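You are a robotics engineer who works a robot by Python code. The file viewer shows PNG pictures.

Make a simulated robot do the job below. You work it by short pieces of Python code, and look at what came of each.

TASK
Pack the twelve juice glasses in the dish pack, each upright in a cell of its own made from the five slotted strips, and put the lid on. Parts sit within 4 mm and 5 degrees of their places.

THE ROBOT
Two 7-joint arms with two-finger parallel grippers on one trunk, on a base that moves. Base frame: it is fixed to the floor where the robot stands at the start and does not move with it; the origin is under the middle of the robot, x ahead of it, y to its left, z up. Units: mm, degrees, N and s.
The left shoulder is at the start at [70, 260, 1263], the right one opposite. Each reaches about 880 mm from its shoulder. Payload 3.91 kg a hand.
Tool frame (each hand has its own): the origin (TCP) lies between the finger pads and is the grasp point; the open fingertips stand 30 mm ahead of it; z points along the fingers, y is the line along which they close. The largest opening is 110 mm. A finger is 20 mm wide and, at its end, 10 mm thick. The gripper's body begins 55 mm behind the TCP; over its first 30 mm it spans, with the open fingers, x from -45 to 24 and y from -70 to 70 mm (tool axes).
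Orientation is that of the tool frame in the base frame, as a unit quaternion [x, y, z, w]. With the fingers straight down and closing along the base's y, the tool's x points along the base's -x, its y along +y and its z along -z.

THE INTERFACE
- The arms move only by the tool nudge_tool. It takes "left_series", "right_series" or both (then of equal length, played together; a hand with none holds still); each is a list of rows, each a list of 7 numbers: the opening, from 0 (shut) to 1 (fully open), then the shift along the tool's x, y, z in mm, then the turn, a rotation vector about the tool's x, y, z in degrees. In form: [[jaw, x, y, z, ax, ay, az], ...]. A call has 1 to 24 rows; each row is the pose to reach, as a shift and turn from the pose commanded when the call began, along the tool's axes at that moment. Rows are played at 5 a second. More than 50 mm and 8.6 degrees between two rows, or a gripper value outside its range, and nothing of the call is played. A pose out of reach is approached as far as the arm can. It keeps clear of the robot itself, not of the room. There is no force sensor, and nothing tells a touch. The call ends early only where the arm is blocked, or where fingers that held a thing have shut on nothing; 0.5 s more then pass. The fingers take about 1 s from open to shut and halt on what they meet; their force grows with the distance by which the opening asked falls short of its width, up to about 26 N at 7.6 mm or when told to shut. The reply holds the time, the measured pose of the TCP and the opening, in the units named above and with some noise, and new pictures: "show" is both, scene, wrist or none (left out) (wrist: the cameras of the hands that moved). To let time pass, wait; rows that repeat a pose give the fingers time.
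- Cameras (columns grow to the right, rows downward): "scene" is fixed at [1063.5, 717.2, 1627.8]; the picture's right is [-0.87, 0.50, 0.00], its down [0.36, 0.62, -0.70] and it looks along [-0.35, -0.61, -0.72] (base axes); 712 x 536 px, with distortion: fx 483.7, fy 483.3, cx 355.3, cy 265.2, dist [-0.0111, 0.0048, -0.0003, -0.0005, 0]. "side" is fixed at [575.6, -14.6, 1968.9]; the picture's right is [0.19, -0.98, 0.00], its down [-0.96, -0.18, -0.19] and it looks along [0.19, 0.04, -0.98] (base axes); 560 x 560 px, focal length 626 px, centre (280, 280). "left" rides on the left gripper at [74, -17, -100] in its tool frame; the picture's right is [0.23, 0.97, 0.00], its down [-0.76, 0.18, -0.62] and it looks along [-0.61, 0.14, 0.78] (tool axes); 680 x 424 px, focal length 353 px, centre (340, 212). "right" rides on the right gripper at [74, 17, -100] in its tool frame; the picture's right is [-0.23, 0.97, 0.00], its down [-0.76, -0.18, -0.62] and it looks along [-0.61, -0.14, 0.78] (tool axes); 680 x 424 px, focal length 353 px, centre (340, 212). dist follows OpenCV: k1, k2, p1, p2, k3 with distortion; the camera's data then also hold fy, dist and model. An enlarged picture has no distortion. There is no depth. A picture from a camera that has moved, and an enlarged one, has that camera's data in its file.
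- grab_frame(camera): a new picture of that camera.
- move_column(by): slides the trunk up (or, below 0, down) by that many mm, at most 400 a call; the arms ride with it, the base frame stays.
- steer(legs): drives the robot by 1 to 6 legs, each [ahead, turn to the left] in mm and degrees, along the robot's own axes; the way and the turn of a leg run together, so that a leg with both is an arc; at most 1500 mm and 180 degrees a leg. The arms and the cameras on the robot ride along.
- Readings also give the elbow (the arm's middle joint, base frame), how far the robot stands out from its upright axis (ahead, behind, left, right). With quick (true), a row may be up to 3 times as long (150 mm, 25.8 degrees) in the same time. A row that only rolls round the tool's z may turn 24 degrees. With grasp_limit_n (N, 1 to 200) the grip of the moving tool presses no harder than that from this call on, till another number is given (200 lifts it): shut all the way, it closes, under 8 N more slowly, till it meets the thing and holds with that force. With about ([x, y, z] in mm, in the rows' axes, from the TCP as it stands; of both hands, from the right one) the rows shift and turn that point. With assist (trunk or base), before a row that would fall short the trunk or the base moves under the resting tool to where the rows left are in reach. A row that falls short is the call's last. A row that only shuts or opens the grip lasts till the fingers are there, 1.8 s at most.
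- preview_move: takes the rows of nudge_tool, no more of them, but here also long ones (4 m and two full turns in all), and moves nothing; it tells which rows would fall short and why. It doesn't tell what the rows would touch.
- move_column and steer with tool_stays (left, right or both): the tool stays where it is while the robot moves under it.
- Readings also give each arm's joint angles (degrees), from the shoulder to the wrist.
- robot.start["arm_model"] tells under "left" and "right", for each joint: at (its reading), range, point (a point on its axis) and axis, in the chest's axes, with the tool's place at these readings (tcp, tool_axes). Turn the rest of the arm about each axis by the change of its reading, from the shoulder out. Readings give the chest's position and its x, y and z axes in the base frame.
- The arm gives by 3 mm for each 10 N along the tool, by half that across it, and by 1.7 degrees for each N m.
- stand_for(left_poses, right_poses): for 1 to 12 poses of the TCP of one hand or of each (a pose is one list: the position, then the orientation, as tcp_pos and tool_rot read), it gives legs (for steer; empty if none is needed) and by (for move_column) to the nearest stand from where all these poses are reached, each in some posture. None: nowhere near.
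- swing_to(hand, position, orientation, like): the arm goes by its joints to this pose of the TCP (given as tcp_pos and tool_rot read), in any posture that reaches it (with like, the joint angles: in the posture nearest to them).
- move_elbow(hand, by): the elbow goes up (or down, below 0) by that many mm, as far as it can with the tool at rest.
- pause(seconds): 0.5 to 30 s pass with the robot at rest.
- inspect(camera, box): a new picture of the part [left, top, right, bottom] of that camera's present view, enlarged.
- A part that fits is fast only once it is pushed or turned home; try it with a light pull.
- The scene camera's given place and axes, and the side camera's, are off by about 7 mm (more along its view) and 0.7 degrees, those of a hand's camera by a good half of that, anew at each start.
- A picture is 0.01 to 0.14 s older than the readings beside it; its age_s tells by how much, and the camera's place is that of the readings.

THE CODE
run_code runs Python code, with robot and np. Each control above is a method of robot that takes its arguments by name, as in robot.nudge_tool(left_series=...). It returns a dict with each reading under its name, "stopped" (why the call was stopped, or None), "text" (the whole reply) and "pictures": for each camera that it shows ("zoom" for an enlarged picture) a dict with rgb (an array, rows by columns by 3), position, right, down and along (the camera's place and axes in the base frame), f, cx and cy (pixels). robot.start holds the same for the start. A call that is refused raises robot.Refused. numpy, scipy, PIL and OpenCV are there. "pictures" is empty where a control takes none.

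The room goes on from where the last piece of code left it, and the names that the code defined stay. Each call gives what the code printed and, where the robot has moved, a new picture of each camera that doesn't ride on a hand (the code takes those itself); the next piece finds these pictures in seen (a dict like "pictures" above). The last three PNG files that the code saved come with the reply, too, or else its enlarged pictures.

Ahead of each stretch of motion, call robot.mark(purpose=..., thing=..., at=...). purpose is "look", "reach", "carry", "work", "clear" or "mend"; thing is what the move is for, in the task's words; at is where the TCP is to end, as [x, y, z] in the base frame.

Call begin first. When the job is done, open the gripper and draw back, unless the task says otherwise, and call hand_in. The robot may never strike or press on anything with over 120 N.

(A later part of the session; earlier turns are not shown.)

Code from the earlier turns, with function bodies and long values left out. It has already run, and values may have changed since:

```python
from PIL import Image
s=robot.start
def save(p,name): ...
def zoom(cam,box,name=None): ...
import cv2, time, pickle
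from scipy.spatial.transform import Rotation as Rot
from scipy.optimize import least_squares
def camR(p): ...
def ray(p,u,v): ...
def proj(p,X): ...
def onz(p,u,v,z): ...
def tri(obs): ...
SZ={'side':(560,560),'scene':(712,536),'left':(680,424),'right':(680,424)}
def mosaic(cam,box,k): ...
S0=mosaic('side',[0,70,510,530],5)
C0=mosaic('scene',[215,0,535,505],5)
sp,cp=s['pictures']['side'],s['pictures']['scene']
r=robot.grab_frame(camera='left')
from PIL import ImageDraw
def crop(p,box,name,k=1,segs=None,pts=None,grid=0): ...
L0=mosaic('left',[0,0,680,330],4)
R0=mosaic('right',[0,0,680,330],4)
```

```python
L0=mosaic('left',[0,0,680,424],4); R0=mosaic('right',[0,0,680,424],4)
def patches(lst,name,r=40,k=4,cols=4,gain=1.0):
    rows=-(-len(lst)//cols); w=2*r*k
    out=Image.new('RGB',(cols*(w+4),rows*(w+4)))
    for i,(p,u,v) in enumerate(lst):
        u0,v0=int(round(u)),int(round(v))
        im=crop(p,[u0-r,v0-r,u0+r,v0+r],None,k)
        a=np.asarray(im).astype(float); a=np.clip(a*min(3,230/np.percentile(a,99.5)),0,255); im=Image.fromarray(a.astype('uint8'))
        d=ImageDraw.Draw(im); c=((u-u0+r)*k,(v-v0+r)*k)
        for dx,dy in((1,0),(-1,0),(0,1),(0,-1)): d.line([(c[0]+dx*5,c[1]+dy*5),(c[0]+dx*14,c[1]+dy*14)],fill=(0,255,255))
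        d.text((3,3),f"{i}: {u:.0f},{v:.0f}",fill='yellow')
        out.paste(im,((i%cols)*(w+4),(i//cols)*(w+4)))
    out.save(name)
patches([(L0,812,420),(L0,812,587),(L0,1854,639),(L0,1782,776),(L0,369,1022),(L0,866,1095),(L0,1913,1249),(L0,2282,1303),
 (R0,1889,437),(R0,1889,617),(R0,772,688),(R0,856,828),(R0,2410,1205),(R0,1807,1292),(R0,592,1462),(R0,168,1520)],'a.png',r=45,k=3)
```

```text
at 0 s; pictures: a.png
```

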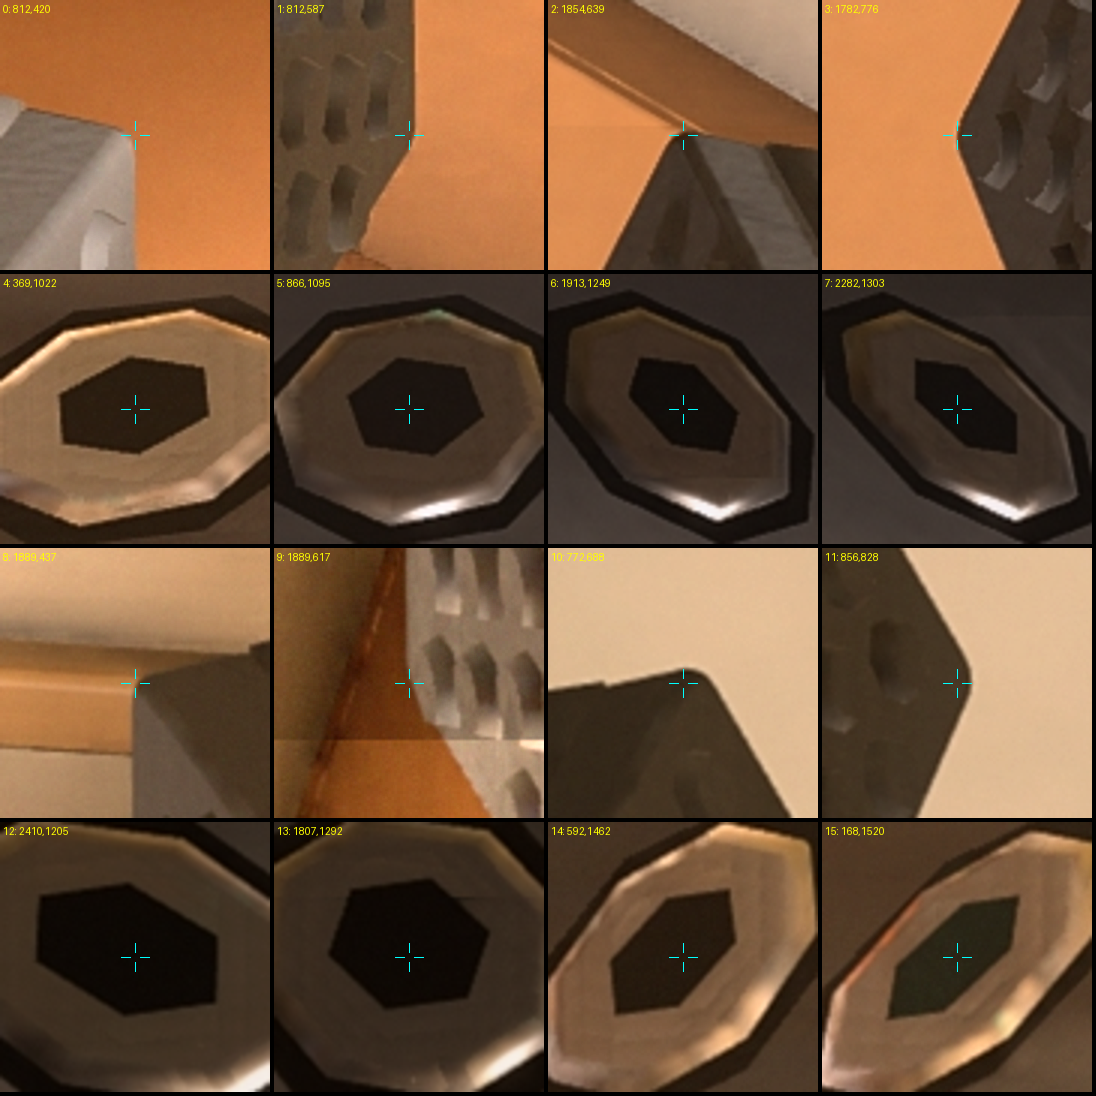

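```python
Rdown=np.diag([-1.,1,-1])
NOM={'left':(np.array([73.7,-16.5,-99.8]),Rdown.T@camR(L0))}
Mx=np.diag([1,-1,1.]); NOM['right']=(np.array([73.7,16.5,-99.8]),Mx@NOM['left'][1]@np.diag([-1,1,1.]))
print(NOM)
CAL={c:np.zeros(6) for c in SZ}
def cal(p,d=None,cam=None):
    cam=cam or p['cam']; d=CAL[cam] if d is None else d
    R=camR(p); R2=R@Rot.from_rotvec(np.radians(d[3:])).as_matrix()
    q=dict(p); q['position']=np.array(p['position'])+R@d[:3]; q['right'],q['down'],q['along']=R2.T; return q
def toolcam(p):
    q=dict(p); t,R=NOM[p['cam']]; q['position']=t; q['right'],q['down'],q['along']=R.T; return q
def toolpose(p):
    t,R=NOM[p['cam']]; Rt=camR(p)@R.T; return np.array(p['position'])-Rt@t,Rt
OBS=[(S0,dict(bA=(827,825),bB=(1554,1211),bC=(1251,1784),l1=(953.75,582.5),l2=(435,312.5),l3=(6,986),l4=(541,1280),m1=(521,224),m2=(2420,1201),m3=(1947,2186))),
(C0,dict(bA=(618.4,1546),bB=(501.6,1065),bC=(960,1007),bD=(1167,1459.6),bD0=(1134.4,1607.6),bA0=(620.8,1694),l1=(339,1744),l2=(416,2342.5),l3=(1309,2157.5),l4=(1091,1619),l30=(1291,2199),l20=(422.5,2380),m1=(251,2436),m4=(1406,2194),m2=(130,917))),
(L0,dict(bB=(64,541),bA=(1124,966),bD=(1509,374),bD0=(1484,252.5),l4=(1502.5,430),l3=(2075,769),l30=(2040,715),m4=(2141,634))),
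(R0,dict(m3=(1059,408),m2=(1108,1188),bB0=(1752,963)))]
TOBS=[(toolcam(L0),dict(fa=(811,419),fb=(814,589),fc=(1851,637),fd=(1781,777),s1=(368.7,1020.7),s2=(868,1094),s3=(1913.3,1247.7),s4=(2285,1302))),
(toolcam(R0),dict(fc=(1888,437),fd=(1888,618),fa=(778,682),fb=(862,826),s4=(2407.3,1202.3),s3=(1807,1287.5),s2=(588.5,1460),s1=(167,1520)))]
def Rz(a):
    a=np.radians(a); return np.array([[np.cos(a),-np.sin(a),0],[np.sin(a),np.cos(a),0],[0,0,1]])
def rect(cx,cy,a,hx,hy,z): return [np.array([cx,cy,z])+Rz(a)@[sx*hx,sy*hy,0] for sx,sy in((1,1),(1,-1),(-1,-1),(-1,1))]
P0=dict(z0=850,bx=670,by=121,ba=-17,bw=104,bl=136,bh=93,lx=820,ly=360,la=-17,lw=142,ll=111,lh=35,mx=750,my=50,ma=-17,mw=190,ml=390,fw=10,sx=24,sz=-66,sy1=40,sy2=22)
def pts(P):
    d={}
    for n,X in zip('ABCD',rect(P['bx'],P['by'],P['ba'],P['bw'],P['bl'],P['z0'])): d['b'+n+'0']=X; d['b'+n]=X+[0,0,P['bh']]
    for n,X in zip('2143',rect(P['lx'],P['ly'],P['la'],P['lw'],P['ll'],P['z0'])): d['l'+n+'0']=X; d['l'+n]=X+[0,0,P['lh']]
    for n,X in zip('1234',rect(P['mx'],P['my'],P['ma'],P['mw'],P['ml'],P['z0'])): d['m'+n]=X
    w=P['fw'];d.update(fa=[w,-55.05,30],fb=[-w,-55.05,30],fc=[w,55.05,30],fd=[-w,55.05,30])
    for n,y in zip('1234',(-P['sy1'],-P['sy2'],P['sy2'],P['sy1'])): d['s'+n]=[P['sx'],y,P['sz']]
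    return d
keys=list(P0);cams=list(SZ)
def unpack(x): return dict(zip(keys,x)),{c:x[len(keys)+6*i:len(keys)+6*i+6] for i,c in enumerate(cams)}
def res(x,pr=False):
    P,C=unpack(x);d=pts(P);r=[]
    for p,o in OBS+TOBS:
        q=cal(p,C[p['cam']]); e=proj(q,np.array([d[k] for k in o],float))-np.array(list(o.values())); r+=list(e.ravel()/1.5)
        if pr: print(p['cam'],dict(zip(o,e.round(1).tolist())))
    for c in cams:
        sg=np.array([5,5,8,.5,.5,.5])*(1 if c in('side','scene') else .6); r+=list(C[c]/sg)
    return np.array(r)
sol=least_squares(res,np.r_[list(P0.values()),np.zeros(24)])
P,C=unpack(sol.x);res(sol.x,True);sd=np.sqrt(np.diag(np.linalg.inv(sol.jac.T@sol.jac)))
print({k:(round(v,1),round(e,1)) for (k,v),e in zip(P.items(),sd)});print({c:v.round(2) for c,v in C.items()})
```

```text
{'left': (array([ 73.7, -16.5, -99.8]), array([[ 2.28876471e-01, -7.60799819e-01, -6.07288396e-01],
       [ 9.73455474e-01,  1.78902968e-01,  1.42752123e-01],
       [ 3.99073084e-05, -6.23840816e-01,  7.81551428e-01]])), 'right': (array([ 73.7,  16.5, -99.8]), array([[-2.28876471e-01, -7.60799819e-01, -6.07288396e-01],
       [ 9.73455474e-01, -1.78902968e-01, -1.42752123e-01],
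       [-3.99073084e-05, -6.23840816e-01,  7.81551428e-01]]))}
side {'bA': [-0.1, 0.8], 'bB': [0.5, -0.5], 'bC': [-1.2, 0.1], 'l1': [0.3, 0.4], 'l2': [-0.2, 0.2], 'l3': [0.1, -0.7], 'l4': [-0.5, 0.2], 'm1': [0.0, -0.2], 'm2': [0.0, 0.9], 'm3': [1.2, -1.1]}
scene {'bA': [0.5, 1.0], 'bB': [0.3, -0.2], 'bC': [-1.0, -0.5], 'bD': [-0.0, 0.0], 'bD0': [-0.7, 0.5], 'bA0': [1.5, 0.5], 'l1': [0.0, 0.4], 'l2': [-0.6, -0.9], 'l3': [-0.3, 0.2], 'l4': [0.2, -0.6], 'l30': [-0.0, 0.9], 'l20': [0.3, 0.9], 'm1': [-0.4, -0.3], 'm4': [0.5, -1.3], 'm2': [-0.1, -0.6]}
left {'bB': [0.2, 0.3], 'bA': [-2.0, 0.1], 'bD': [1.4, -0.6], 'bD0': [-0.9, 0.6], 'l4': [-0.3, 0.7], 'l3': [0.4, -1.6], 'l30': [-0.8, -0.7], 'm4': [1.1, 1.2]}
right {'m3': [0.6, -0.7], 'm2': [0.7, 0.3], 'bB0': [-1.1, 0.2]}
left {'fa': [0.5, -0.3], 'fb': [0.0, -0.1], 'fc': [0.4, 0.3], 'fd': [-0.5, -0.4], 's1': [-0.1, -0.2], 's2': [0.2, 0.0], 's3': [-0.1, 0.0], 's4': [-0.1, 0.4]}
right {'fc': [-0.3, -0.0], 'fd': [0.4, -0.5], 'fa': [0.0, 0.4], 'fb': [0.1, 0.8], 's4': [-0.3, 0.4], 's3': [0.4, -0.0], 's2': [0.2, -0.2], 's1': [-0.5, -0.5]}
{'z0': (np.float64(850.6), np.float64(1.1)), 'bx': (np.float64(669.8), np.float64(0.6)), 'by': (np.float64(128.9), np.float64(0.3)), 'ba': (np.float64(-17.4), np.float64(0.1)), 'bw': (np.float64(105.3), np.float64(0.3)), 'bl': (np.float64(139.7), np.float64(0.3)), 'bh': (np.float64(91.3), np.float64(0.5)), 'lx': (np.float64(818.9), np.float64(0.9)), 'ly': (np.float64(369.6), np.float64(0.7)), 'la': (np.float64(-17.5), np.float64(0.1)), 'lw': (np.float64(145.4), np.float64(0.4)), 'll': (np.float64(111.4), np.float64(0.3)), 'lh': (np.float64(31.2), np.float64(0.5)), 'mx': (np.float64(741.0), np.float64(0.8)), 'my': (np.float64(95.9), np.float64(0.4)), 'ma': (np.float64(-17.5), np.float64(0.1)), 'mw':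 (np.float64(192.0), np.float64(0.5)), 'ml': (np.float64(401.4), np.float64(0.8)), 'fw': (np.float64(9.6), np.float64(0.1)), 'sx': (np.float64(23.0), np.float64(0.3)), 'sz': (np.float64(-62.9), np.float64(0.2)), 'sy1': (np.float64(45.4), np.float64(0.3)), 'sy2': (np.float64(24.9), np.float64(0.1))}
{'side': array([-0.4 , -0.81, -2.33,  0.06, -0.09, -0.07]), 'scene': array([ 3.15,  5.47, -8.04,  0.04,  0.2 , -0.6 ]), 'left': array([ 2.2 ,  3.33, -3.47,  0.01, -0.31,  0.27]), 'right': array([ 3.18, -2.31,  6.72, -0.09,  0.33,  0.46])}
at 0 s; pictures: none, as the robot has not moved
```

```python
np.set_printoptions(suppress=True,precision=2,linewidth=160)
CAL.update(C); Z0=P['z0']
WO=np.array([669.8,128.9,0]); WA=-17.45
def W(u,v,z): return WO+Rz(WA)@np.array([u,v,z],float)
def toW(X): return Rz(WA).T@(np.array(X,float)-WO)
S,Cc=cal(S0),cal(C0)
from scipy.ndimage import map_coordinates, gaussian_filter1d
def prep(p):
    if 'lg' not in p: p['lg']=cv2.GaussianBlur(np.log(np.asarray(p['rgb']).astype(np.float32)+12),(0,0),0.8)
    return p['lg']
def edge_search(p,X,T,w,lg):
    a=proj(p,X); b=proj(p,X+T*0.5); t=b-a; t/=np.linalg.norm(t,axis=1)[:,None]+1e-9; n=np.c_[-t[:,1],t[:,0]]
    ss=np.arange(-w-1,w+1.01,0.5); prof=0
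    for k in(-2,-1,0,1,2):
        q=a[:,None,:]+ss[None,:,None]*n[:,None,:]+k*t[:,None,:]-0.5
        prof=prof+np.stack([map_coordinates(lg[...,c],[q[...,1],q[...,0]],order=1,mode='nearest') for c in range(3)],-1)/5
    g=np.linalg.norm(prof[:,2:]-prof[:,:-2],axis=2); s2=ss[1:-1]
    pk=(g[:,1:-1]>=g[:,2:])&(g[:,1:-1]>=g[:,:-2]); sc=np.sqrt(g[:,1:-1])*pk*np.exp(-0.5*(s2[1:-1]/(0.7*w))**2)
    i=sc.argmax(1)+1; r=np.arange(len(X)); g0,g1,g2=g[r,i-1],g[r,i],g[r,i+1]
    off=s2[i]+0.5*np.clip(0.5*(g0-g2)/(g0-2*g1+g2-1e-9),-1,1)
    H,Wd=lg.shape[:2]
    ok=(g1>0.012)&(sc.max(1)>0)&(a[:,0]>w)&(a[:,0]<Wd-w)&(a[:,1]>w)&(a[:,1]<H-w)&(((X-p['position'])@p['along'])>20)
    if 'mask' in p:
        ai=np.clip(a.astype(int),0,[Wd-1,H-1]); ok&=p['mask'][ai[:,1],ai[:,0]]==0
    return a+off[:,None]*n,n,ok
def samp(segs,step=4,ns=None):
    X=[];T=[];N=[]
    for j,(a,b) in enumerate(segs):
        a=np.array(a,float);b=np.array(b,float);L=np.linalg.norm(b-a); n=ns[j] if ns else max(4,int(L/step)); N.append(n)
        m=min(0.25,2/L); tt=np.linspace(m,1-m,n); X.append(a+tt[:,None]*(b-a)); T.append(np.tile((b-a)/L,(n,1)))
    return np.vstack(X),np.vstack(T),N
def fit(model,x0,views,ws=(8,4,2.5),prior=None,pr=False):
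    # model(x,view)->(X,T) samples
    x=np.array(x0,float); qs=[]
    for p in views: prep(p); qs.append(cal(p))
    for w in ws:
        M=[]
        for q in qs:
            X,T=model(x,q); M.append(edge_search(q,X,T,w,q['lg']))
        def f(x):
            r=[((proj(q,model(x,q)[0])-e)*n).sum(1)[ok] for q,(e,n,ok) in zip(qs,M)]
            if prior is not None: r.append((x-np.array(x0))/np.array(prior))
            return np.concatenate(r)
        so=least_squares(f,x,loss='cauchy',f_scale=max(0.6,w/4)); x=so.x
    if pr: print('   n',len(so.fun),'med',np.median(np.abs(so.fun)).round(2),'inl',(np.abs(so.fun)<1).mean().round(2))
    return x
def circ(x,y,z,r,n=60):
    a=np.linspace(0,2*np.pi,n,endpoint=False); return np.c_[x+r*np.cos(a),y+r*np.sin(a),np.full(n,z)],np.c_[-np.sin(a),np.cos(a),np.zeros(n)]
def gmodel(x,q):
    A=circ(x[0],x[1],x[2],x[3]);B=circ(x[0],x[1],x[2],x[4]); return np.vstack([A[0],B[0]]),np.vstack([A[1],B[1]])
gs=[((1032,680),(391,1527)),((1393,851),(337,1271)),((1623,997),(331,1124)),((1874,1039),(254,1016)),((2185,1254),(267,857)),((1869,1308),(422,944)),((1760,1515),(585,927)),((1593,1648),(729,946)),((1483,1827),(867,936)),((1877,1733),(650,839)),((2074,1611),(509,809)),((1883,2032),(790,774))]
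GL=[]
for a,b in gs:
    X,e=tri([(S,*a),(Cc,*b)]); x=fit(gmodel,[*X,24.3,22],[S0,C0,R0] if a[1]>1500 else [S0,C0],ws=(4,3,2),pr=True); GL.append(x); print(X,e,x,toW(x[:3]))
for n,a,b in [('L1',(909.5,767.5),(521,1605)),('L1',(1586,1129),(427,1138)),('L2',(1035,555),(279,1644)),('L2',(1706,900),(225,1164)),('A',(530,190),(232,2275)),('A',(973,486),(254,1720)),('B',(1422,671),(178,1380)),('B',(1937,912),(139,1070)),('C',(2302,1551),(387,791))]:
    X,e=tri([(S,*a),(Cc,*b)]);print(n,X,e,toW(X))
print(toW(onz(S,2039,2105,905)))
```

```text
n 240 med 0.13 inl 0.93
[878.27 174.64 932.8 ] [0.1, 0.1] [877.98 174.04 932.14  24.89  21.87] [185.07 105.49 932.14]
   n 240 med 0.17 inl 0.96
[841.61  40.32 933.15] [0.0, 0.0] [841.94  40.38 932.11  24.9   21.88] [190.77 -32.83 932.11]
   n 240 med 0.18 inl 0.97
[806.59 -46.14 932.14] [0.4, 0.4] [807.09 -46.38 932.02  24.88  21.87] [ 183.54 -126.04  932.02]
   n 239 med 0.16 inl 0.93
[ 807.86 -132.01  932.64] [0.2, 0.2] [ 808.11 -132.02  931.85   24.88   21.9 ] [ 210.19 -207.43  931.85]
   n 235 med 0.13 inl 0.96
[ 754.9  -245.59  932.82] [0.1, 0.1] [ 754.97 -245.61  931.66   24.88   21.92] [ 193.55 -331.73  931.66]
   n 239 med 0.15 inl 0.94
[ 717.41 -144.91  932.38] [0.2, 0.2] [ 717.38 -145.05  931.73   24.86   21.91] [ 127.54 -247.07  931.73]
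   n 358 med 0.32 inl 0.86
[ 643.17 -120.54  931.79] [0.0, 0.0] [ 643.   -120.68  931.94   24.86   21.92] [  49.27 -246.13  931.94]
   n 356 med 0.25 inl 0.8
[590.45 -74.02 932.17] [0.1, 0.1] [590.35 -74.22 931.87  24.88  21.94] [ -14.89 -217.6   931.87]
   n 356 med 0.28 inl 0.79
[528.17 -49.29 931.89] [0.2, 0.2] [528.12 -49.09 931.92  24.88  21.93] [ -81.78 -212.29  931.92]
   n 356 med 0.28 inl 0.8
[ 581.1  -169.39  932.21] [0.0, 0.0] [ 581.13 -169.32  931.93   24.85   21.9 ] [   4.84 -311.09  931.93]
   n 353 med 0.27 inl 0.81
[ 631.58 -226.34  932.63] [0.1, 0.1] [ 631.55 -226.69  931.89   24.86   21.91] [  70.14 -350.69  931.89]
   n 352 med 0.46 inl 0.72
[ 489.42 -186.08  932.09] [0.0, 0.0] [ 489.39 -185.54  932.05   24.89   21.89] [ -77.82 -354.07  932.05]
L1 [845.39 214.43 910.11] [0.1, 0.1] [141.86 134.25 910.11]
L1 [763.82 -42.52 908.65] [0.6, 0.6] [ 141.1  -135.34  908.65]
L2 [930.83 187.41 909.85] [0.1, 0.1] [231.47 134.09 909.85]
L2 [850.54 -69.01 909.84] [0.1, 0.1] [ 231.77 -134.6   909.84]
A [1033.47  398.17  909.65] [0.0, 0.0] [266.19 365.93 909.65]
A [951.79 214.62 910.36] [0.0, 0.0] [243.31 166.34 910.36]
B [914.96  43.62 908.64] [0.5, 0.5] [259.45  -7.84 908.64]
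B [ 861.24 -148.79  909.88] [0.2, 0.2] [ 265.9  -207.51  909.88]
C [ 666.64 -303.05  910.08] [0.2, 0.2] [ 126.51 -413.02  910.08]
[ -74.82 -414.52  905.  ]
at 0 s; pictures: none, as the robot has not moved
```

```python
def rectsegs(cx,cy,a,hx,hy,z):
    c=rect(cx,cy,a,hx,hy,z); return [(c[i],c[(i+1)%4]) for i in range(4)]
def smodel(x,q):  # cx,cy,ang(of length dir - 90),ht,hl,z
    return samp(rectsegs(*x),ns=[60,4,60,4])[:2]
ST={}
for n,(u,v,a,hl) in dict(L1=(141.5,-0.5,0,135),L2=(231.6,-0.3,0,135),A=(254.7,266.1,-6.5,100.5),B=(262.7,-107.7,1.85,100.5),C=(25.8,-413.3,90.2,100.5)).items():
    c=W(u,v,0); x=fit(smodel,[c[0],c[1],WA+a,2,hl,909.9],[S0,C0],ws=(4,3,2),pr=True); ST[n]=x; print(n,x,toW([x[0],x[1],x[5]]),x[2]-WA)
def bmodel(x,q):
    return samp(rectsegs(*x[:6])+rectsegs(x[0],x[1],x[2],x[3]-x[6],x[4]-x[6],x[5]),ns=[50]*8)[:2]
BX=fit(bmodel,[669.8,128.9,WA,105.3,139.7,941.9,4],[S0,C0,L0],ws=(4,3,2),pr=True);print(BX)
def lmodel(x,q): return samp(rectsegs(*x[:6]),ns=[50]*4)[:2]
LD=fit(lmodel,[818.9,369.6,WA,145.4,111.4,881.8],[S0,C0,L0],ws=(4,3,2),pr=True);print(LD,toW([LD[0],LD[1],LD[5]]))
sg=sum([rectsegs(*x) for x in ST.values()],[])+rectsegs(*BX[:6])
crop(S,[880,520,1300,960],'a.png',2.5,segs=sg,grid=50)
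patches([(C0,664,1150),(C0,808,1130),(L0,260,230),(S0,770,1050),(S0,675,1215),(C0,640,850)],'b.png',r=90,k=2,cols=3)
```

```text
n 251 med 0.09 inl 0.97
L1 [805.02  86.43 -17.47   2.07 134.7  910.1 ] [141.73   0.03 910.1 ] -0.019101475593735984
   n 250 med 0.12 inl 0.99
L2 [890.76  59.34 -17.47   2.09 134.74 910.02] [231.65  -0.1  910.02] -0.020472707200088536
   n 256 med 0.05 inl 1.0
A [992.67 306.46 -24.08   2.08 100.77 910.19] [254.76 266.21 910.19] -6.627782073949092
   n 256 med 0.07 inl 0.98
B [888.4  -52.34 -15.67   2.08 100.81 909.41] [ 262.89 -107.34  909.41] 1.7800456901521997
   n 254 med 0.07 inl 0.99
C [ 570.47 -272.95   72.47    2.06  100.78  909.69] [  25.74 -413.14  909.69] 89.9247088318055
   n 1095 med 0.24 inl 0.92
[669.8  129.06 -17.49 105.79 139.77 942.01   3.87]
   n 542 med 0.15 inl 0.88
[818.76 369.56 -17.56 145.65 111.58 881.88] [ 69.94 274.25 881.88]
at 0 s; pictures: a.png, b.png
```

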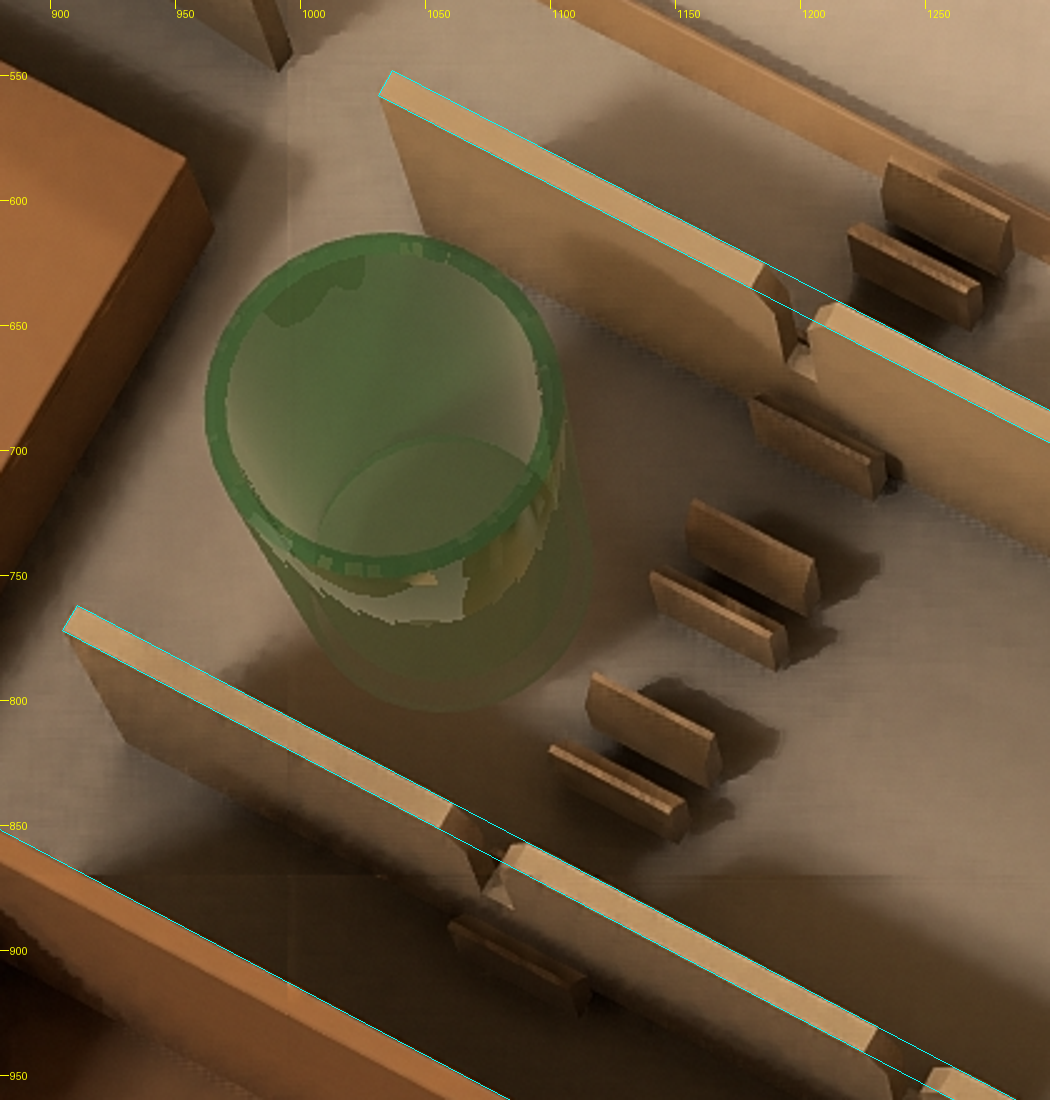

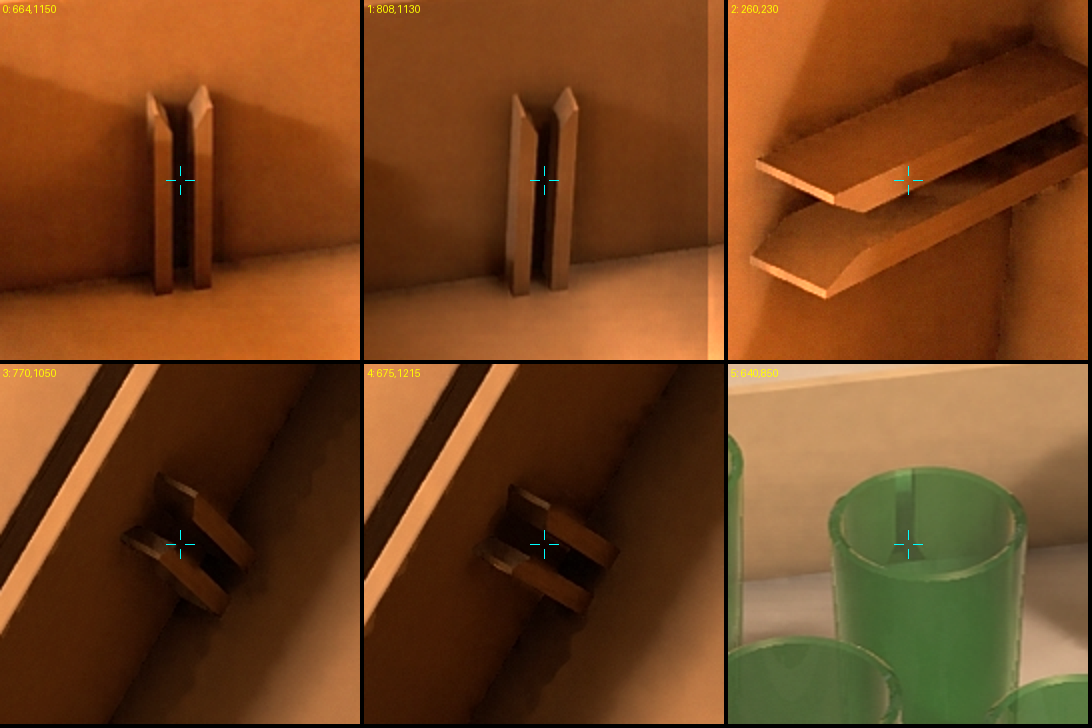

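```python
WO=np.array([BX[0],BX[1],0]); WA=-17.48
Lc=cal(L0)
def onplane(p,u,v,X0,n):
    o,d=ray(p,u,v); return o+d*((np.array(X0)-o)@n)/(d@n)
eu=Rz(WA)[:,0];ev=Rz(WA)[:,1]
print('slot edges L1',[toW(onz(S,880+a/2.5,520+b/2.5,910.1)) for a,b in[(446,816),(520,857),(871,1039)]])
print('slot bottom',toW(onplane(S,880+513/2.5,520+908/2.5,W(139.7,0,0),eu)))
for a,b in [(149,92),(205,86)]: print('guide top',toW(onplane(Cc,664-90+a/2,1150-90+b/2,W(0,-135.9,0),ev)))
for a,b in [(515-364,93),(570-364,87)]: print('guide top',toW(onplane(Cc,808-90+a/2,1130-90+b/2,W(0,-135.9,0),ev)))
print('floor',toW(onplane(Cc,400+674/1.25,950+258/1.25,W(0,-135.9,0),ev)),toW(onplane(Lc,236/.8,322/.8,W(0,-135.9,0),ev)))
for a,b in [(156,295),(173,293),(195,291),(212,289)]: print('guide foot',toW(onz(Cc,664-90+a/2,1150-90+b/2,854.6)))
for a,b in [(512,296),(529,294),(551,291),(568,289)]: print('guide foot',toW(onz(Cc,808-90+(a-364)/2,1130-90+b/2,854.6)))
print('table near edge',toW(onz(S,480+400,750+935,842)),toW(onz(Lc,1100+982/.8,100+453/.8,842)))
print('robot in W',toW([0,0,0]))
AM=s['arm_model']
def fk(h,q,full=False):
    m=AM[h];R=np.eye(3);t=np.zeros(3);ax=[];pt=[]
    for i in range(7):
        a=np.array(m['axis'][i]);a/=np.linalg.norm(a);p=np.array(m['point'][i]);ax.append(R@a);pt.append(R@p+t)
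        th=np.radians(q[i]-m['at'][i]);K=np.array([[0,-a[2],a[1]],[a[2],0,-a[0]],[-a[1],a[0],0]])
        Ri=np.eye(3)+np.sin(th)*K+(1-np.cos(th))*K@K; t=t+R@(p-Ri@p);R=R@Ri
    X=R@np.array(m['tcp'])+t;Rt=R@np.array(m['tool_axes']).T
    return (X,Rt,np.array(ax),np.array(pt)) if full else (X,Rt)
crop(Cc,[1050,500,1550,1150],'a.png',1.7,grid=50)
z=zoom('scene',[400,230,620,536],'b.png')
crop(R0,[0,0,2720,700],'c.png',0.4)
```

```text
slot edges L1 [array([141.8 ,  73.89, 910.1 ]), array([141.55,  61.86, 910.1 ]), array([141.92,   5.98, 910.1 ])]
slot bottom [139.7   65.31 880.72]
guide top [  40.31 -135.9   910.25]
guide top [  27.3  -135.9   909.86]
guide top [ -27.57 -135.9   910.59]
guide top [ -40.6  -135.9   910.24]
floor [-101.73 -135.9   854.61] [ 102.33 -135.9   854.95]
guide foot [  40.56 -127.8   854.6 ]
guide foot [  36.51 -127.69  854.6 ]
guide foot [  31.31 -127.35  854.6 ]
guide foot [  27.26 -127.24  854.6 ]
guide foot [ -27.08 -128.02  854.6 ]
guide foot [ -31.2 -127.9  854.6]
guide foot [ -36.56 -127.9   854.6 ]
guide foot [ -40.69 -127.79  854.6 ]
table near edge [-142.72   -5.84  842.  ] [-136.06  462.2   842.  ]
robot in W [-600.1  -324.29    0.  ]
at 0 s; pictures: a.png, b.png, c.png
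```

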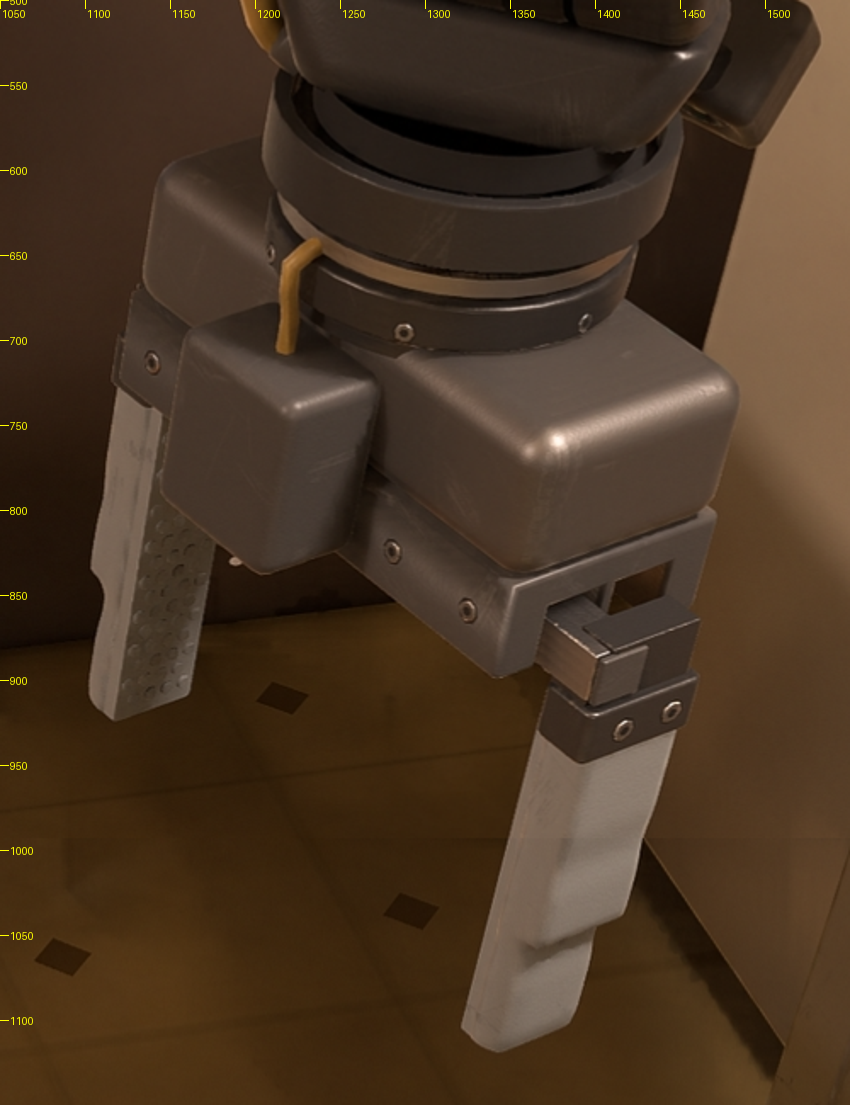

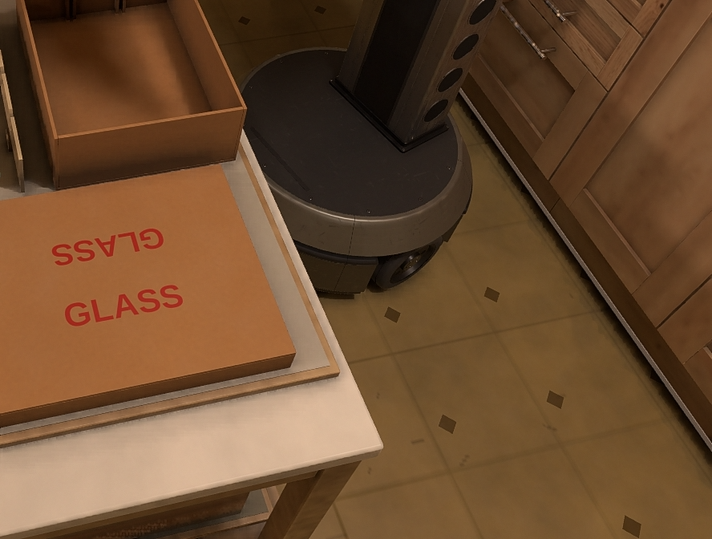

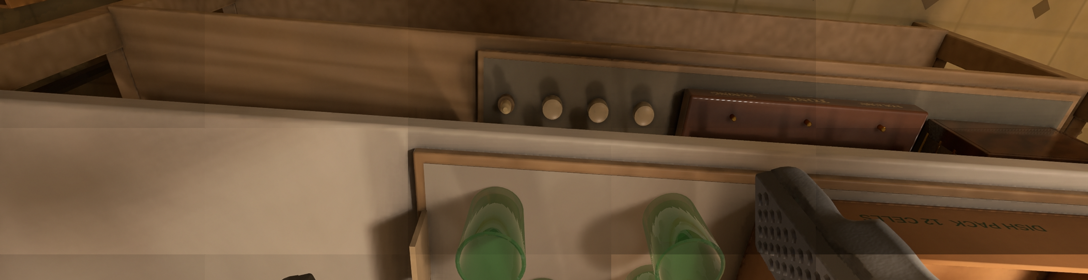

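```python
Lt=cal(toolcam(L0))
for a,b in [(620,328),(590,321),(555,333),(520,372),(490,412),(460,417),(420,415),(370,460),(335,505),(190,635)]:
    print(onplane(Lt,a/.8,b/.8,[8.5,0,0],np.array([1.,0,0])))
def Rt(psi): return Rz(psi)@Rdown
for h in AM:
    X,R,ax,pt=fk(h,np.zeros(7),True);print(h,X,'\n',R,'\n',np.c_[ax,pt])
def ik(h,X,R,q0=None,it=60):
    rg=np.array(AM[h]['range']);q=np.array(AM[h]['at'] if q0 is None else q0,float)
    for k in range(it):
        x,r,ax,pt=fk(h,q,True); e=np.r_[X-x,200*Rot.from_matrix(R@r.T).as_rotvec()]
        J=np.r_[np.cross(ax,x-pt).T,200*ax.T]*np.pi/180
        g=3*(np.exp(-(q-rg[:,0])/12)-np.exp(-(rg[:,1]-q)/12))*(k<it-8)
        n=np.linalg.norm(e); e2=e*min(1,50/(n+1e-9))
        fr=np.ones(7)
        for _ in range(2):
            Jf=J*fr;Ji=Jf.T@np.linalg.inv(Jf@Jf.T+0.02*np.eye(6)); dq=(Ji@e2+(np.eye(7)-Ji@Jf)@g)*fr
            bad=(q+dq<rg[:,0])|(q+dq>rg[:,1])
            if not bad.any():break
            fr[bad]=0
        q=np.clip(q+dq,rg[:,0],rg[:,1])
    return q,n,np.minimum(q-rg[:,0],rg[:,1]-q).min()
def test(ru,rv,hd,cz,poses):
    for n,h,u,v,z,psi in poses:
        X=Rz(-hd)@np.array([u-ru,v-rv,z-cz]); q0=np.array([80,40,-80,90,-50,50,0.]) 
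        x,r=fk(h,q0); a=np.degrees(np.arctan2(*(Rt(psi-hd)@r.T)[[1,0],0])); q0[6]=np.clip(a*(1 if h=='left' else -1),-170,170)
        q,e,m=ik(h,X,Rt(psi-hd),q0);print(f"{n:8s}{h:6s} err {e:5.1f} marg {m:5.1f}",q.round(0),fk(h,q,True)[3][3].round(0))
poses=[('A','left',255,266,910,-180),('Aup','left',255,266,1030,-180),('L2','left',232,0,910,-180),('L2','right',232,0,910,-180),('B','right',263,-107,910,-180),('C','right',26,-413,910,-90),('g4','right',194,-332,944,-135),('g11','right',-78,-354,944,-135),('g8','right',-82,-212,1050,-135),('cell','right',-68,102,944,-135),('cell','right',68,102,944,-135),('cell','right',-68,-102,944,-135),('box','left',0,68,914,-90),('lidfar','left',226,274,885,-180),('lidnear','right',-86,274,885,-180),('lidend','left',0,156,950,-90),('lidend','right',0,-156,950,-90)]
for st in [(-470,50,0,1330),(-470,-20,15,1330)]:
    print(st);test(*st,poses)
```

```text
[  8.5  -59.32  32.46]
[  8.5  -62.99  32.65]
[  8.5  -65.33  27.47]
[  8.5  -65.1   16.19]
[  8.5  -64.4    6.28]
[  8.5  -66.51   4.11]
[  8.5  -69.95   2.97]
[  8.5  -70.16  -6.9 ]
[  8.5  -69.28 -15.13]
[  8.5 -69.9 -35.1]
left [  69.95  260.23 -877.82] 
 [[-1.  0.  0.]
 [ 0.  1. -0.]
 [-0. -0. -1.]] 
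 [[   0.     -1.      0.     69.8   187.7     0.1 ]
 [   1.      0.      0.     69.8   260.1     0.1 ]
 [  -0.      0.      1.     69.78  260.14 -113.41]
 [  -0.     -1.      0.    100.89  260.24 -378.25]
 [   1.     -0.      0.     69.96  260.19 -610.3 ]
 [  -0.     -1.      0.     69.92  260.23 -687.82]
 [  -0.      0.      1.     69.95  260.22 -742.82]]
right [  70.01 -260.18 -877.87] 
 [[-1.  0.  0.]
 [ 0.  1.  0.]
 [-0.  0. -1.]] 
 [[   0.     -1.      0.     69.8  -187.8     0.1 ]
 [  -1.      0.     -0.     69.8  -260.2     0.1 ]
 [   0.      0.     -1.     69.84 -260.21 -113.37]
 [  -0.     -1.     -0.    100.92 -260.19 -378.25]
 [  -1.      0.     -0.     70.   -260.15 -610.35]
 [  -0.     -1.     -0.     69.95 -260.14 -687.87]
 [   0.      0.     -1.     69.99 -260.16 -742.87]]
(-470, 50, 0, 1330)
A       left   err  47.8 marg   0.3 [  75.   -7. -147.    5.  -53.   54.  -48.] [ 424.  195. -119.]
Aup     left   err  16.5 marg   0.4 [  91.   -4. -147.   20.  -60.   54.  -50.] [446. 214. -22.]
L2      left   err  69.0 marg   7.8 [  79.  -15. -123.   25.  -50.   21.  -36.] [418. 135. -84.]
L2      right  err  43.1 marg  15.0 [  82.   -8. -123.   33.  -55.   19.  -39.] [ 434. -182.  -71.]
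B       right  err  34.8 marg   1.4 [  84.   -4. -146.   31.  -40.   36.  -31.] [ 441. -216.  -67.]
C       right  err   0.0 marg  24.5 [  85.   54. -117.   87.  -59.   -1. -147.] [ 314. -549.  -34.]
g4      right  err   0.0 marg  20.0 [  86.   20. -127.   38.  -62.   27. -110.] [ 431. -368.  -42.]
g11     right  err   0.0 marg  16.8 [  86.   62. -113.  118.  -67.  -14.  -82.] [ 271. -581.  -26.]
g8      right  err   0.0 marg   9.4 [ 107.   39. -119.  135.  -68.   -3.  -43.] [ 372. -478.   76.]
cell    right  err   0.0 marg  11.9 [  88.  -11. -114.   94.  -66.   -3.  -30.] [ 435. -159.  -24.]
cell    right  err   0.0 marg   8.8 [  87.  -14. -116.   59.  -67.   10.  -59.] [ 428. -140.  -35.]
cell    right  err   0.0 marg  18.9 [  89.   19. -118.  118.  -65.  -14.  -39.] [ 436. -360.  -18.]
box     left   err   0.0 marg  19.0 [  85.   -1. -115.   87.  -65.   -4.   88.] [445. 228. -49.]
lidfar  left   err  15.2 marg   2.0 [  79.   -1. -145.   24.  -47.   42.  -41.] [436. 234. -98.]
lidnear right  err 112.5 marg   1.2 [  65.  -22. -110.   54.  -78.   -6.   -2.] [ 374.  -93. -152.]
lidend  left   err   0.0 marg  19.5 [  90.   12. -116.  101.  -65.   -5.   88.] [445. 315. -11.]
lidend  right  err   0.0 marg  19.2 [  90.   27. -116.  107.  -65.   -7. -102.] [ 419. -410.  -11.]
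(-470, -20, 15, 1330)
A       left   err  72.0 marg   6.7 [  82.  -10. -140.   27.  -42.   28.  -46.] [433. 177. -73.]
Aup     left   err  51.8 marg   1.0 [  93.  -11. -146.   26.  -46.   44.  -44.] [438. 169.  -9.]
L2      left   err  84.8 marg   1.2 [  58.  -22.  -31.   25.  -36.  -62. -123.] [ 378.  105. -159.]
L2      right  err   0.0 marg   0.0 [  81.   -8. -147.   23.  -50.   43.  -23.] [ 433. -193.  -87.]
B       right  err   0.0 marg   7.3 [  81.    4. -140.   25.  -54.   39.  -37.] [ 440. -266.  -82.]
C       right  err   0.0 marg  23.0 [  79.   73. -110.  105.  -61.  -11. -135.] [ 204. -613.  -38.]
g4      right  err   0.0 marg  22.0 [  90.   46. -119.   71.  -62.    9.  -93.] [ 351. -514.  -17.]
g11     right  err   0.0 marg  11.3 [  78.   75. -108.  133.  -69.  -22.  -66.] [ 191. -618.  -36.]
g8      right  err  15.9 marg   0.0 [ 121.   33. -147.  142.  -45.   -7.  -29.] [ 361. -455.  147.]
cell    right  err   0.0 marg  17.7 [  89.   -5. -115.   97.  -66.   -4.  -18.] [ 444. -197.  -21.]
cell    right  err   0.0 marg  18.7 [  88.   -3. -116.   69.  -65.    7.  -45.] [ 445. -211.  -26.]
cell    right  err   0.0 marg  17.1 [  89.   24. -120.  127.  -66.  -18.  -21.] [ 427. -388.  -22.]
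box     left   err   0.0 marg  14.1 [  83.   -9. -114.   76.  -66.   -1.   71.] [435. 173. -54.]
lidfar  left   err  55.8 marg   7.2 [  78.  -10. -140.   20.  -44.   31.  -51.] [ 425.  174. -102.]
lidnear right  err 153.4 marg   0.0 [  72.  -23. -100.   41.  -82.  -10.   -2.] [ 388.  -84. -109.]
lidend  left   err   0.0 marg  19.2 [  90.    3. -115.   88.  -65.    1.   70.] [449. 255. -14.]
lidend  right  err   0.0 marg  18.0 [  90.   37. -117.  119.  -66.  -13.  -85.] [ 390. -463.  -16.]
at 0 s; pictures: none, as the robot has not moved
```

```python
rng=np.random.default_rng(0); rg=np.array(AM['right']['range'])
def rot(ax,a): return Rot.from_rotvec(np.outer(np.radians(a),ax)).as_matrix()
G=np.full((80,80,40),-1.)
for it in range(12):
    N=500000; q=rng.uniform([20,-23,-147,2],[170,147,-20,144],(N,4))
    R3=rot([0,-1,0],q[:,0])@rot([-1,0,0],q[:,1])@rot([0,0,-1],q[:,2]); E=R3@np.array([31.1,0,-378.3]); R4=R3@rot([0,-1,0],q[:,3]); W5=E+R4@np.array([-31,0,-232.1])
    dn=-R4[:,2,:]  # down in frame 4
    q5=np.degrees(np.arctan(dn[:,1]/dn[:,2])); R5=R4@rot([-1,0,0],q5); d5=-R5[:,2,:]; q6=np.degrees(np.arctan2(d5[:,0],-d5[:,2]))
    X=W5+R5@np.array([0,0,-77.5])-[0,0,190]; Q=np.c_[q,q5,q6]; mm=np.minimum(Q-rg[:6,0],rg[:6,1]-Q); mm[:,3]=np.minimum(Q[:,3]-20,144-Q[:,3]); m=mm.min(1)
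    I=np.round((X-[-800,-800,-780])/20).astype(int); ok=(I>=0).all(1)&(I<[80,80,40]).all(1)&(m>0)
    np.maximum.at(G,tuple(I[ok].T),m[ok])
print(np.abs(d5[:,1]).max())
for z in (-240,-340,-440):
    print('z',z,' cols y=-600..500')
    for x in range(700,-101,-100): print(x,G[(x+800)//20,10:66:5,(z+780)//20].round(0).astype(int))
PS=[('r',255,266,912),('r',255,266,1020),('r',232,0,912),('r',263,-107,912),('r',26,-413,912),('r',226,274,885),('r',226,274,990),('l',-86,274,885),('l',-86,274,990),('l',0,156,945),('r',0,-156,945),('r',0,-156,990)]
for g in GL:
    w=toW(g[:3]);PS+=[('r',w[0],w[1],944),('r',w[0],w[1],1050)]
for u in(-68,68):
    for v in(-102,102): PS+=[('r',u,v,948),('r',u,v,1050)]
PA=np.array([p[1:] for p in PS],float); isl=np.array([p[0]=='l' for p in PS])
def marg(ru,rv,hd,cz):
    X=(PA-[ru,rv,cz])@Rz(hd); X[isl,1]*=-1; X-=[70,-260,0]
    return map_coordinates(G,((X-[-800,-800,-780])/20).T,order=1,cval=-1)
out=[]
for ru in range(-580,-469,10):
  for rv in range(-150,300,20):
    for hd in range(10,70,5):
      for cz in (1263,1300,1340,1380):
        out.append((marg(ru,rv,hd,cz).min(),ru,rv,hd,cz))
out.sort(reverse=True)
for o in out[:12]: print(o)
print(marg(*out[0][1:]).round(0))
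for o in [o for o in out if o[4]==1263][:5]: print(o)
```

```text
5.254856448056861e-16
z -240  cols y=-600..500
700 [-1 -1 -1 -1 -1 -1 -1 -1 -1 -1 -1 -1]
600 [-1 -1 -1 -1 10 15 17 17 12 -1 -1 -1]
500 [-1 -1  7 12 15 18 21 22 23 12 -1 -1]
400 [-1  2  9 11 12 17 21 23 27 17  1 -1]
300 [-1  4 -1  1  8  9  6  9 19 16  2 -1]
200 [ 3 12 20 15 -1 -1 -1 -1  3 10 -1 -1]
100 [11 30 27  9 -1 -1 -1 -1 -1 -1 -1 -1]
0 [35 23 17  6 -1 -1 -1 -1 -1 -1 -1 -1]
-100 [32 19 10  5 -1 -1 -1 -1 -1 -1 -1 -1]
z -340  cols y=-600..500
700 [-1 -1 -1 -1 -1 -1 -1 -1 -1 -1 -1 -1]
600 [-1 -1 -1 -1 11 19 20 19 11 -1 -1 -1]
500 [-1 -1  9 19 21 22 22 24 23 11 -1 -1]
400 [-1  6 19 19 20 21 21 25 24 16  1 -1]
300 [-1 17 16 16 17 15 13 15 23 14  2 -1]
200 [12 23 28 22 10 -1 -1 -1  9  7 -1 -1]
100 [29 40 35 17 -1 -1 -1 -1 -1 -1 -1 -1]
0 [43 34 28 13 -1 -1 -1 -1 -1 -1 -1 -1]
-100 [30 31 27 16  0 -1 -1 -1 -1 -1 -1 -1]
z -440  cols y=-600..500
700 [-1 -1 -1 -1 -1 -1 -1 -1 -1 -1 -1 -1]
600 [-1 -1 -1 -1 -1 12 16 10 -1 -1 -1 -1]
500 [-1 -1 -1 27 26 26 26 26 23  7 -1 -1]
400 [-1 -1 28 28 27 25 26 24 24 15 -1 -1]
300 [-1 30 30 31 29 26 23 22 24 13  4 -1]
200 [ 8 36 38 35 22 14 10 13 19  9 -1 -1]
100 [26 52 46 27 13  3 -1  2  6 -1 -1 -1]
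0 [34 46 40 24 10 -1 -1 -1  0 -1 -1 -1]
-100 [10 21 22 18  4 -1 -1  3 -1 -1 -1 -1]
(np.float64(-0.9999999999999999), -470, 270, 20, 1380)
(np.float64(-0.9999999999999999), -470, 270, 20, 1340)
(np.float64(-0.9999999999999999), -470, 270, 20, 1300)
(np.float64(-0.9999999999999999), -470, 250, 25, 1380)
(np.float64(-0.9999999999999999), -470, 230, 25, 1380)
(np.float64(-0.9999999999999999), -470, 230, 25, 1340)
(np.float64(-0.9999999999999999), -470, 210, 30, 1380)
(np.float64(-0.9999999999999999), -470, 150, 20, 1300)
(np.float64(-0.9999999999999999), -480, 250, 25, 1380)
(np.float64(-0.9999999999999999), -480, 250, 25, 1340)
(np.float64(-0.9999999999999999), -480, 210, 10, 1263)
(np.float64(-0.9999999999999999), -480, 170, 20, 1263)
[ 5. 20. 29. 15. 34. 12. 23.  4.  3. -1. 32. 24. 26. 21. 27. 19. 28. 18. 25. 18.  4.  9. 31. 15. 33. 15. 37. 28. 33. 22. 41. 32. 34. 14. 49. 36. 23. 10. 16.
  3. 28. 15. 25. 21.]
(np.float64(-0.9999999999999999), -480, 210, 10, 1263)
(np.float64(-0.9999999999999999), -480, 170, 20, 1263)
(np.float64(-0.9999999999999999), -490, 170, 25, 1263)
(np.float64(-0.9999999999999999), -510, 230, 25, 1263)
(np.float64(-1.0), -470, 290, 65, 1263)
at 0 s; pictures: none, as the robot has not moved
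```

```python
from scipy.ndimage import median_filter
G2=median_filter(G,3)
def marg(ru,rv,hd,cz,idx=None):
    X=(PA-[ru,rv,cz])@Rz(hd); X[isl,1]*=-1; X-=[70,-260,0]
    return map_coordinates(G2,((X-[-800,-800,-780])/20).T,order=1,cval=-1)
main=[i for i in range(len(PS)) if not 5<=i<=11]
out=[];out2=[]
for ru in range(-560,-469,10):
  for rv in range(-100,330,20):
    for cz in (1263,1300,1340,1380):
        hs=np.arange(-20,70,2.5);M=np.array([marg(ru,rv,hd,cz) for hd in hs])
        a=M[:,main].min(1);b=M[:,5:9].min(1);c=M[:,9:12].min(1);ab=np.minimum(a,b);bc=np.minimum(b,c)
        out.append((round(min(ab.max(),c.max()),1),ru,rv,cz,hs[ab.argmax()],hs[c.argmax()]))
        out2.append((round(min(bc.max(),a.max()),1),ru,rv,cz,hs[a.argmax()],hs[bc.argmax()]))
out.sort(reverse=True);out2.sort(reverse=True)
print(np.array(out[:25]));print(np.array(out2[:5]))
print('cupboard foot',toW(onz(cal(dict(z,cam='scene')) if isinstance(z,dict) else Cc,0,0,0)))
zz=zoom('scene',[400,230,620,536]);zz['cam']='scene';zz=cal(zz)
print(toW(onz(zz,470,105,0)),toW(onz(zz,700,425,0)))
cq=cal(dict(cp,cam='scene'));print('counter edge',toW(onz(cq,648,118,900)),toW(onz(cq,711,180,900)))
```

```text
[[   2.8 -470.   260.  1380.    20.   -20. ]
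 [   2.6 -480.   200.  1380.    27.5  -20. ]
 [   2.4 -490.   240.  1340.    22.5  -17.5]
 [   2.3 -470.   240.  1380.    22.5  -17.5]
 [   2.3 -480.   240.  1340.    20.   -17.5]
 [   2.2 -480.   240.  1380.    25.   -17.5]
 [   2.2 -490.   200.  1380.    30.   -20. ]
 [   2.  -470.   260.  1340.    17.5  -20. ]
 [   2.  -490.   220.  1380.    27.5  -15. ]
 [   2.  -500.   200.  1340.    27.5  -20. ]
 [   1.9 -470.   200.  1380.    25.   -17.5]
 [   1.9 -480.   260.  1380.    22.5  -20. ]
 [   1.8 -480.   220.  1340.    22.5  -17.5]
 [   1.7 -490.   180.  1380.    32.5  -17.5]
 [   1.6 -480.   260.  1340.    20.   -20. ]
 [   1.6 -480.   220.  1380.    25.   -15. ]
 [   1.6 -490.   260.  1340.    20.   -17.5]
 [   1.5 -470.   260.  1300.    15.   -20. ]
 [   1.5 -470.   220.  1380.    25.   -17.5]
 [   1.5 -490.   220.  1340.    25.   -15. ]
 [   1.5 -500.   180.  1380.    32.5  -17.5]
 [   1.3 -500.   240.  1340.    25.   -15. ]
 [   1.3 -500.   220.  1340.    25.   -15. ]
 [   1.2 -470.   220.  1340.    20.   -20. ]
 [   1.2 -500.   160.  1380.    35.   -12.5]]
[[  -1.  -470.   320.  1380.    25.    12.5]
 [  -1.  -470.   320.  1340.    20.    12.5]
 [  -1.  -470.   320.  1300.   -15.    12.5]
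 [  -1.  -470.   320.  1263.   -20.    57.5]
 [  -1.  -470.   300.  1380.    25.   -20. ]]
cupboard foot [  460.7  -4755.85     0.  ]
[-1089.67  -509.57     0.  ] [-1099.31   320.92     0.  ]
counter edge [-954.48 -437.53  900.  ] [-917.08 -122.33  900.  ]
at 0 s; pictures: 152_zoom.png
```

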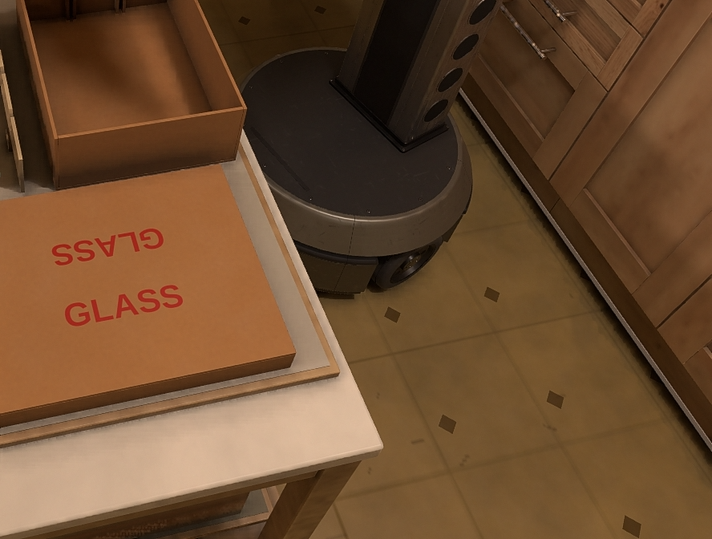

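```python
PA[5]=[210,168,885];PA[6]=[210,168,990];PA[7]=[-70,380,885];PA[8]=[-70,380,990];PA[9]=[106,140,945];PA[10]=[-106,-140,945];PA[11]=[-106,-140,990]
out=[];out2=[]
for ru in range(-540,-469,10):
  for rv in range(-100,330,20):
    for cz in (1263,1300,1340,1380):
        hs=np.arange(70,-20,-2.5);M=np.array([marg(ru,rv,hd,cz) for hd in hs])
        a=M[:,main].min(1);b=M[:,5:9].min(1);c=M[:,9:12].min(1);ab=np.minimum(a,b);bc=np.minimum(b,c)
        out.append((round(min(ab.max(),c.max()),1),ru,rv,cz,hs[ab.argmax()],hs[(c>15).argmax()]))
out.sort(reverse=True)
print(np.array(out[:30]))
print(np.array([o for o in out if o[2]<=60][:8]))
print(marg(out[0][1],out[0][2],out[0][4],out[0][3]).round(0))
```

```text
[[   3.9 -510.   240.  1380.    30.   -15. ]
 [   3.3 -500.   240.  1380.    27.5  -15. ]
 [   3.3 -510.   180.  1380.    35.   -10. ]
 [   3.2 -480.   260.  1380.    22.5  -15. ]
 [   3.2 -490.   260.  1380.    25.   -15. ]
 [   3.  -490.   220.  1380.    27.5  -12.5]
 [   3.  -510.   220.  1380.    32.5  -12.5]
 [   2.9 -500.   220.  1380.    30.   -12.5]
 [   2.8 -470.   260.  1380.    20.   -15. ]
 [   2.8 -510.   200.  1380.    32.5  -10. ]
 [   2.7 -510.   160.  1380.    37.5   -7.5]
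 [   2.7 -520.   220.  1380.    32.5  -15. ]
 [   2.7 -520.   200.  1380.    35.   -12.5]
 [   2.6 -480.   200.  1380.    27.5  -10. ]
 [   2.6 -520.   180.  1380.    37.5  -10. ]
 [   2.5 -500.   180.  1380.    32.5   -7.5]
 [   2.5 -510.   220.  1340.    27.5  -12.5]
 [   2.4 -490.   240.  1340.    22.5  -12.5]
 [   2.4 -520.   240.  1380.    32.5  -15. ]
 [   2.3 -470.   240.  1380.    22.5  -12.5]
 [   2.3 -480.   240.  1340.    20.   -12.5]
 [   2.3 -490.   200.  1380.    30.   -10. ]
 [   2.2 -480.   240.  1380.    25.   -12.5]
 [   2.2 -500.   200.  1380.    32.5  -10. ]
 [   2.1 -490.   240.  1380.    27.5  -15. ]
 [   2.1 -510.   200.  1340.    30.   -10. ]
 [   2.  -470.   260.  1340.    17.5  -15. ]
 [   2.  -500.   240.  1340.    25.   -12.5]
 [   2.  -500.   200.  1340.    27.5  -10. ]
 [   2.  -520.   240.  1340.    30.   -15. ]]
[[  -0.9 -520.    60.  1380.    47.5    0. ]
 [  -1.  -470.    60.  1380.    70.     2.5]
 [  -1.  -470.    60.  1340.    70.    -2.5]
 [  -1.  -470.    60.  1300.    70.    -5. ]
 [  -1.  -470.    60.  1263.    67.5   -7.5]
 [  -1.  -470.    40.  1380.    67.5    5. ]
 [  -1.  -470.    40.  1340.    67.5   -2.5]
 [  -1.  -470.    40.  1300.    62.5   -5. ]]
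[ 5. 17. 29. 14. 37. 28. 24.  6.  7. -1. 22. 16. 27. 20. 28. 18. 29. 17. 25. 17.  4.  7. 33. 15. 42. 33. 43. 33. 34. 23. 50. 38. 41. 32. 43. 31. 23. 11. 17.
  4. 30. 12. 26. 19.]
at 0 s; pictures: none, as the robot has not moved
```

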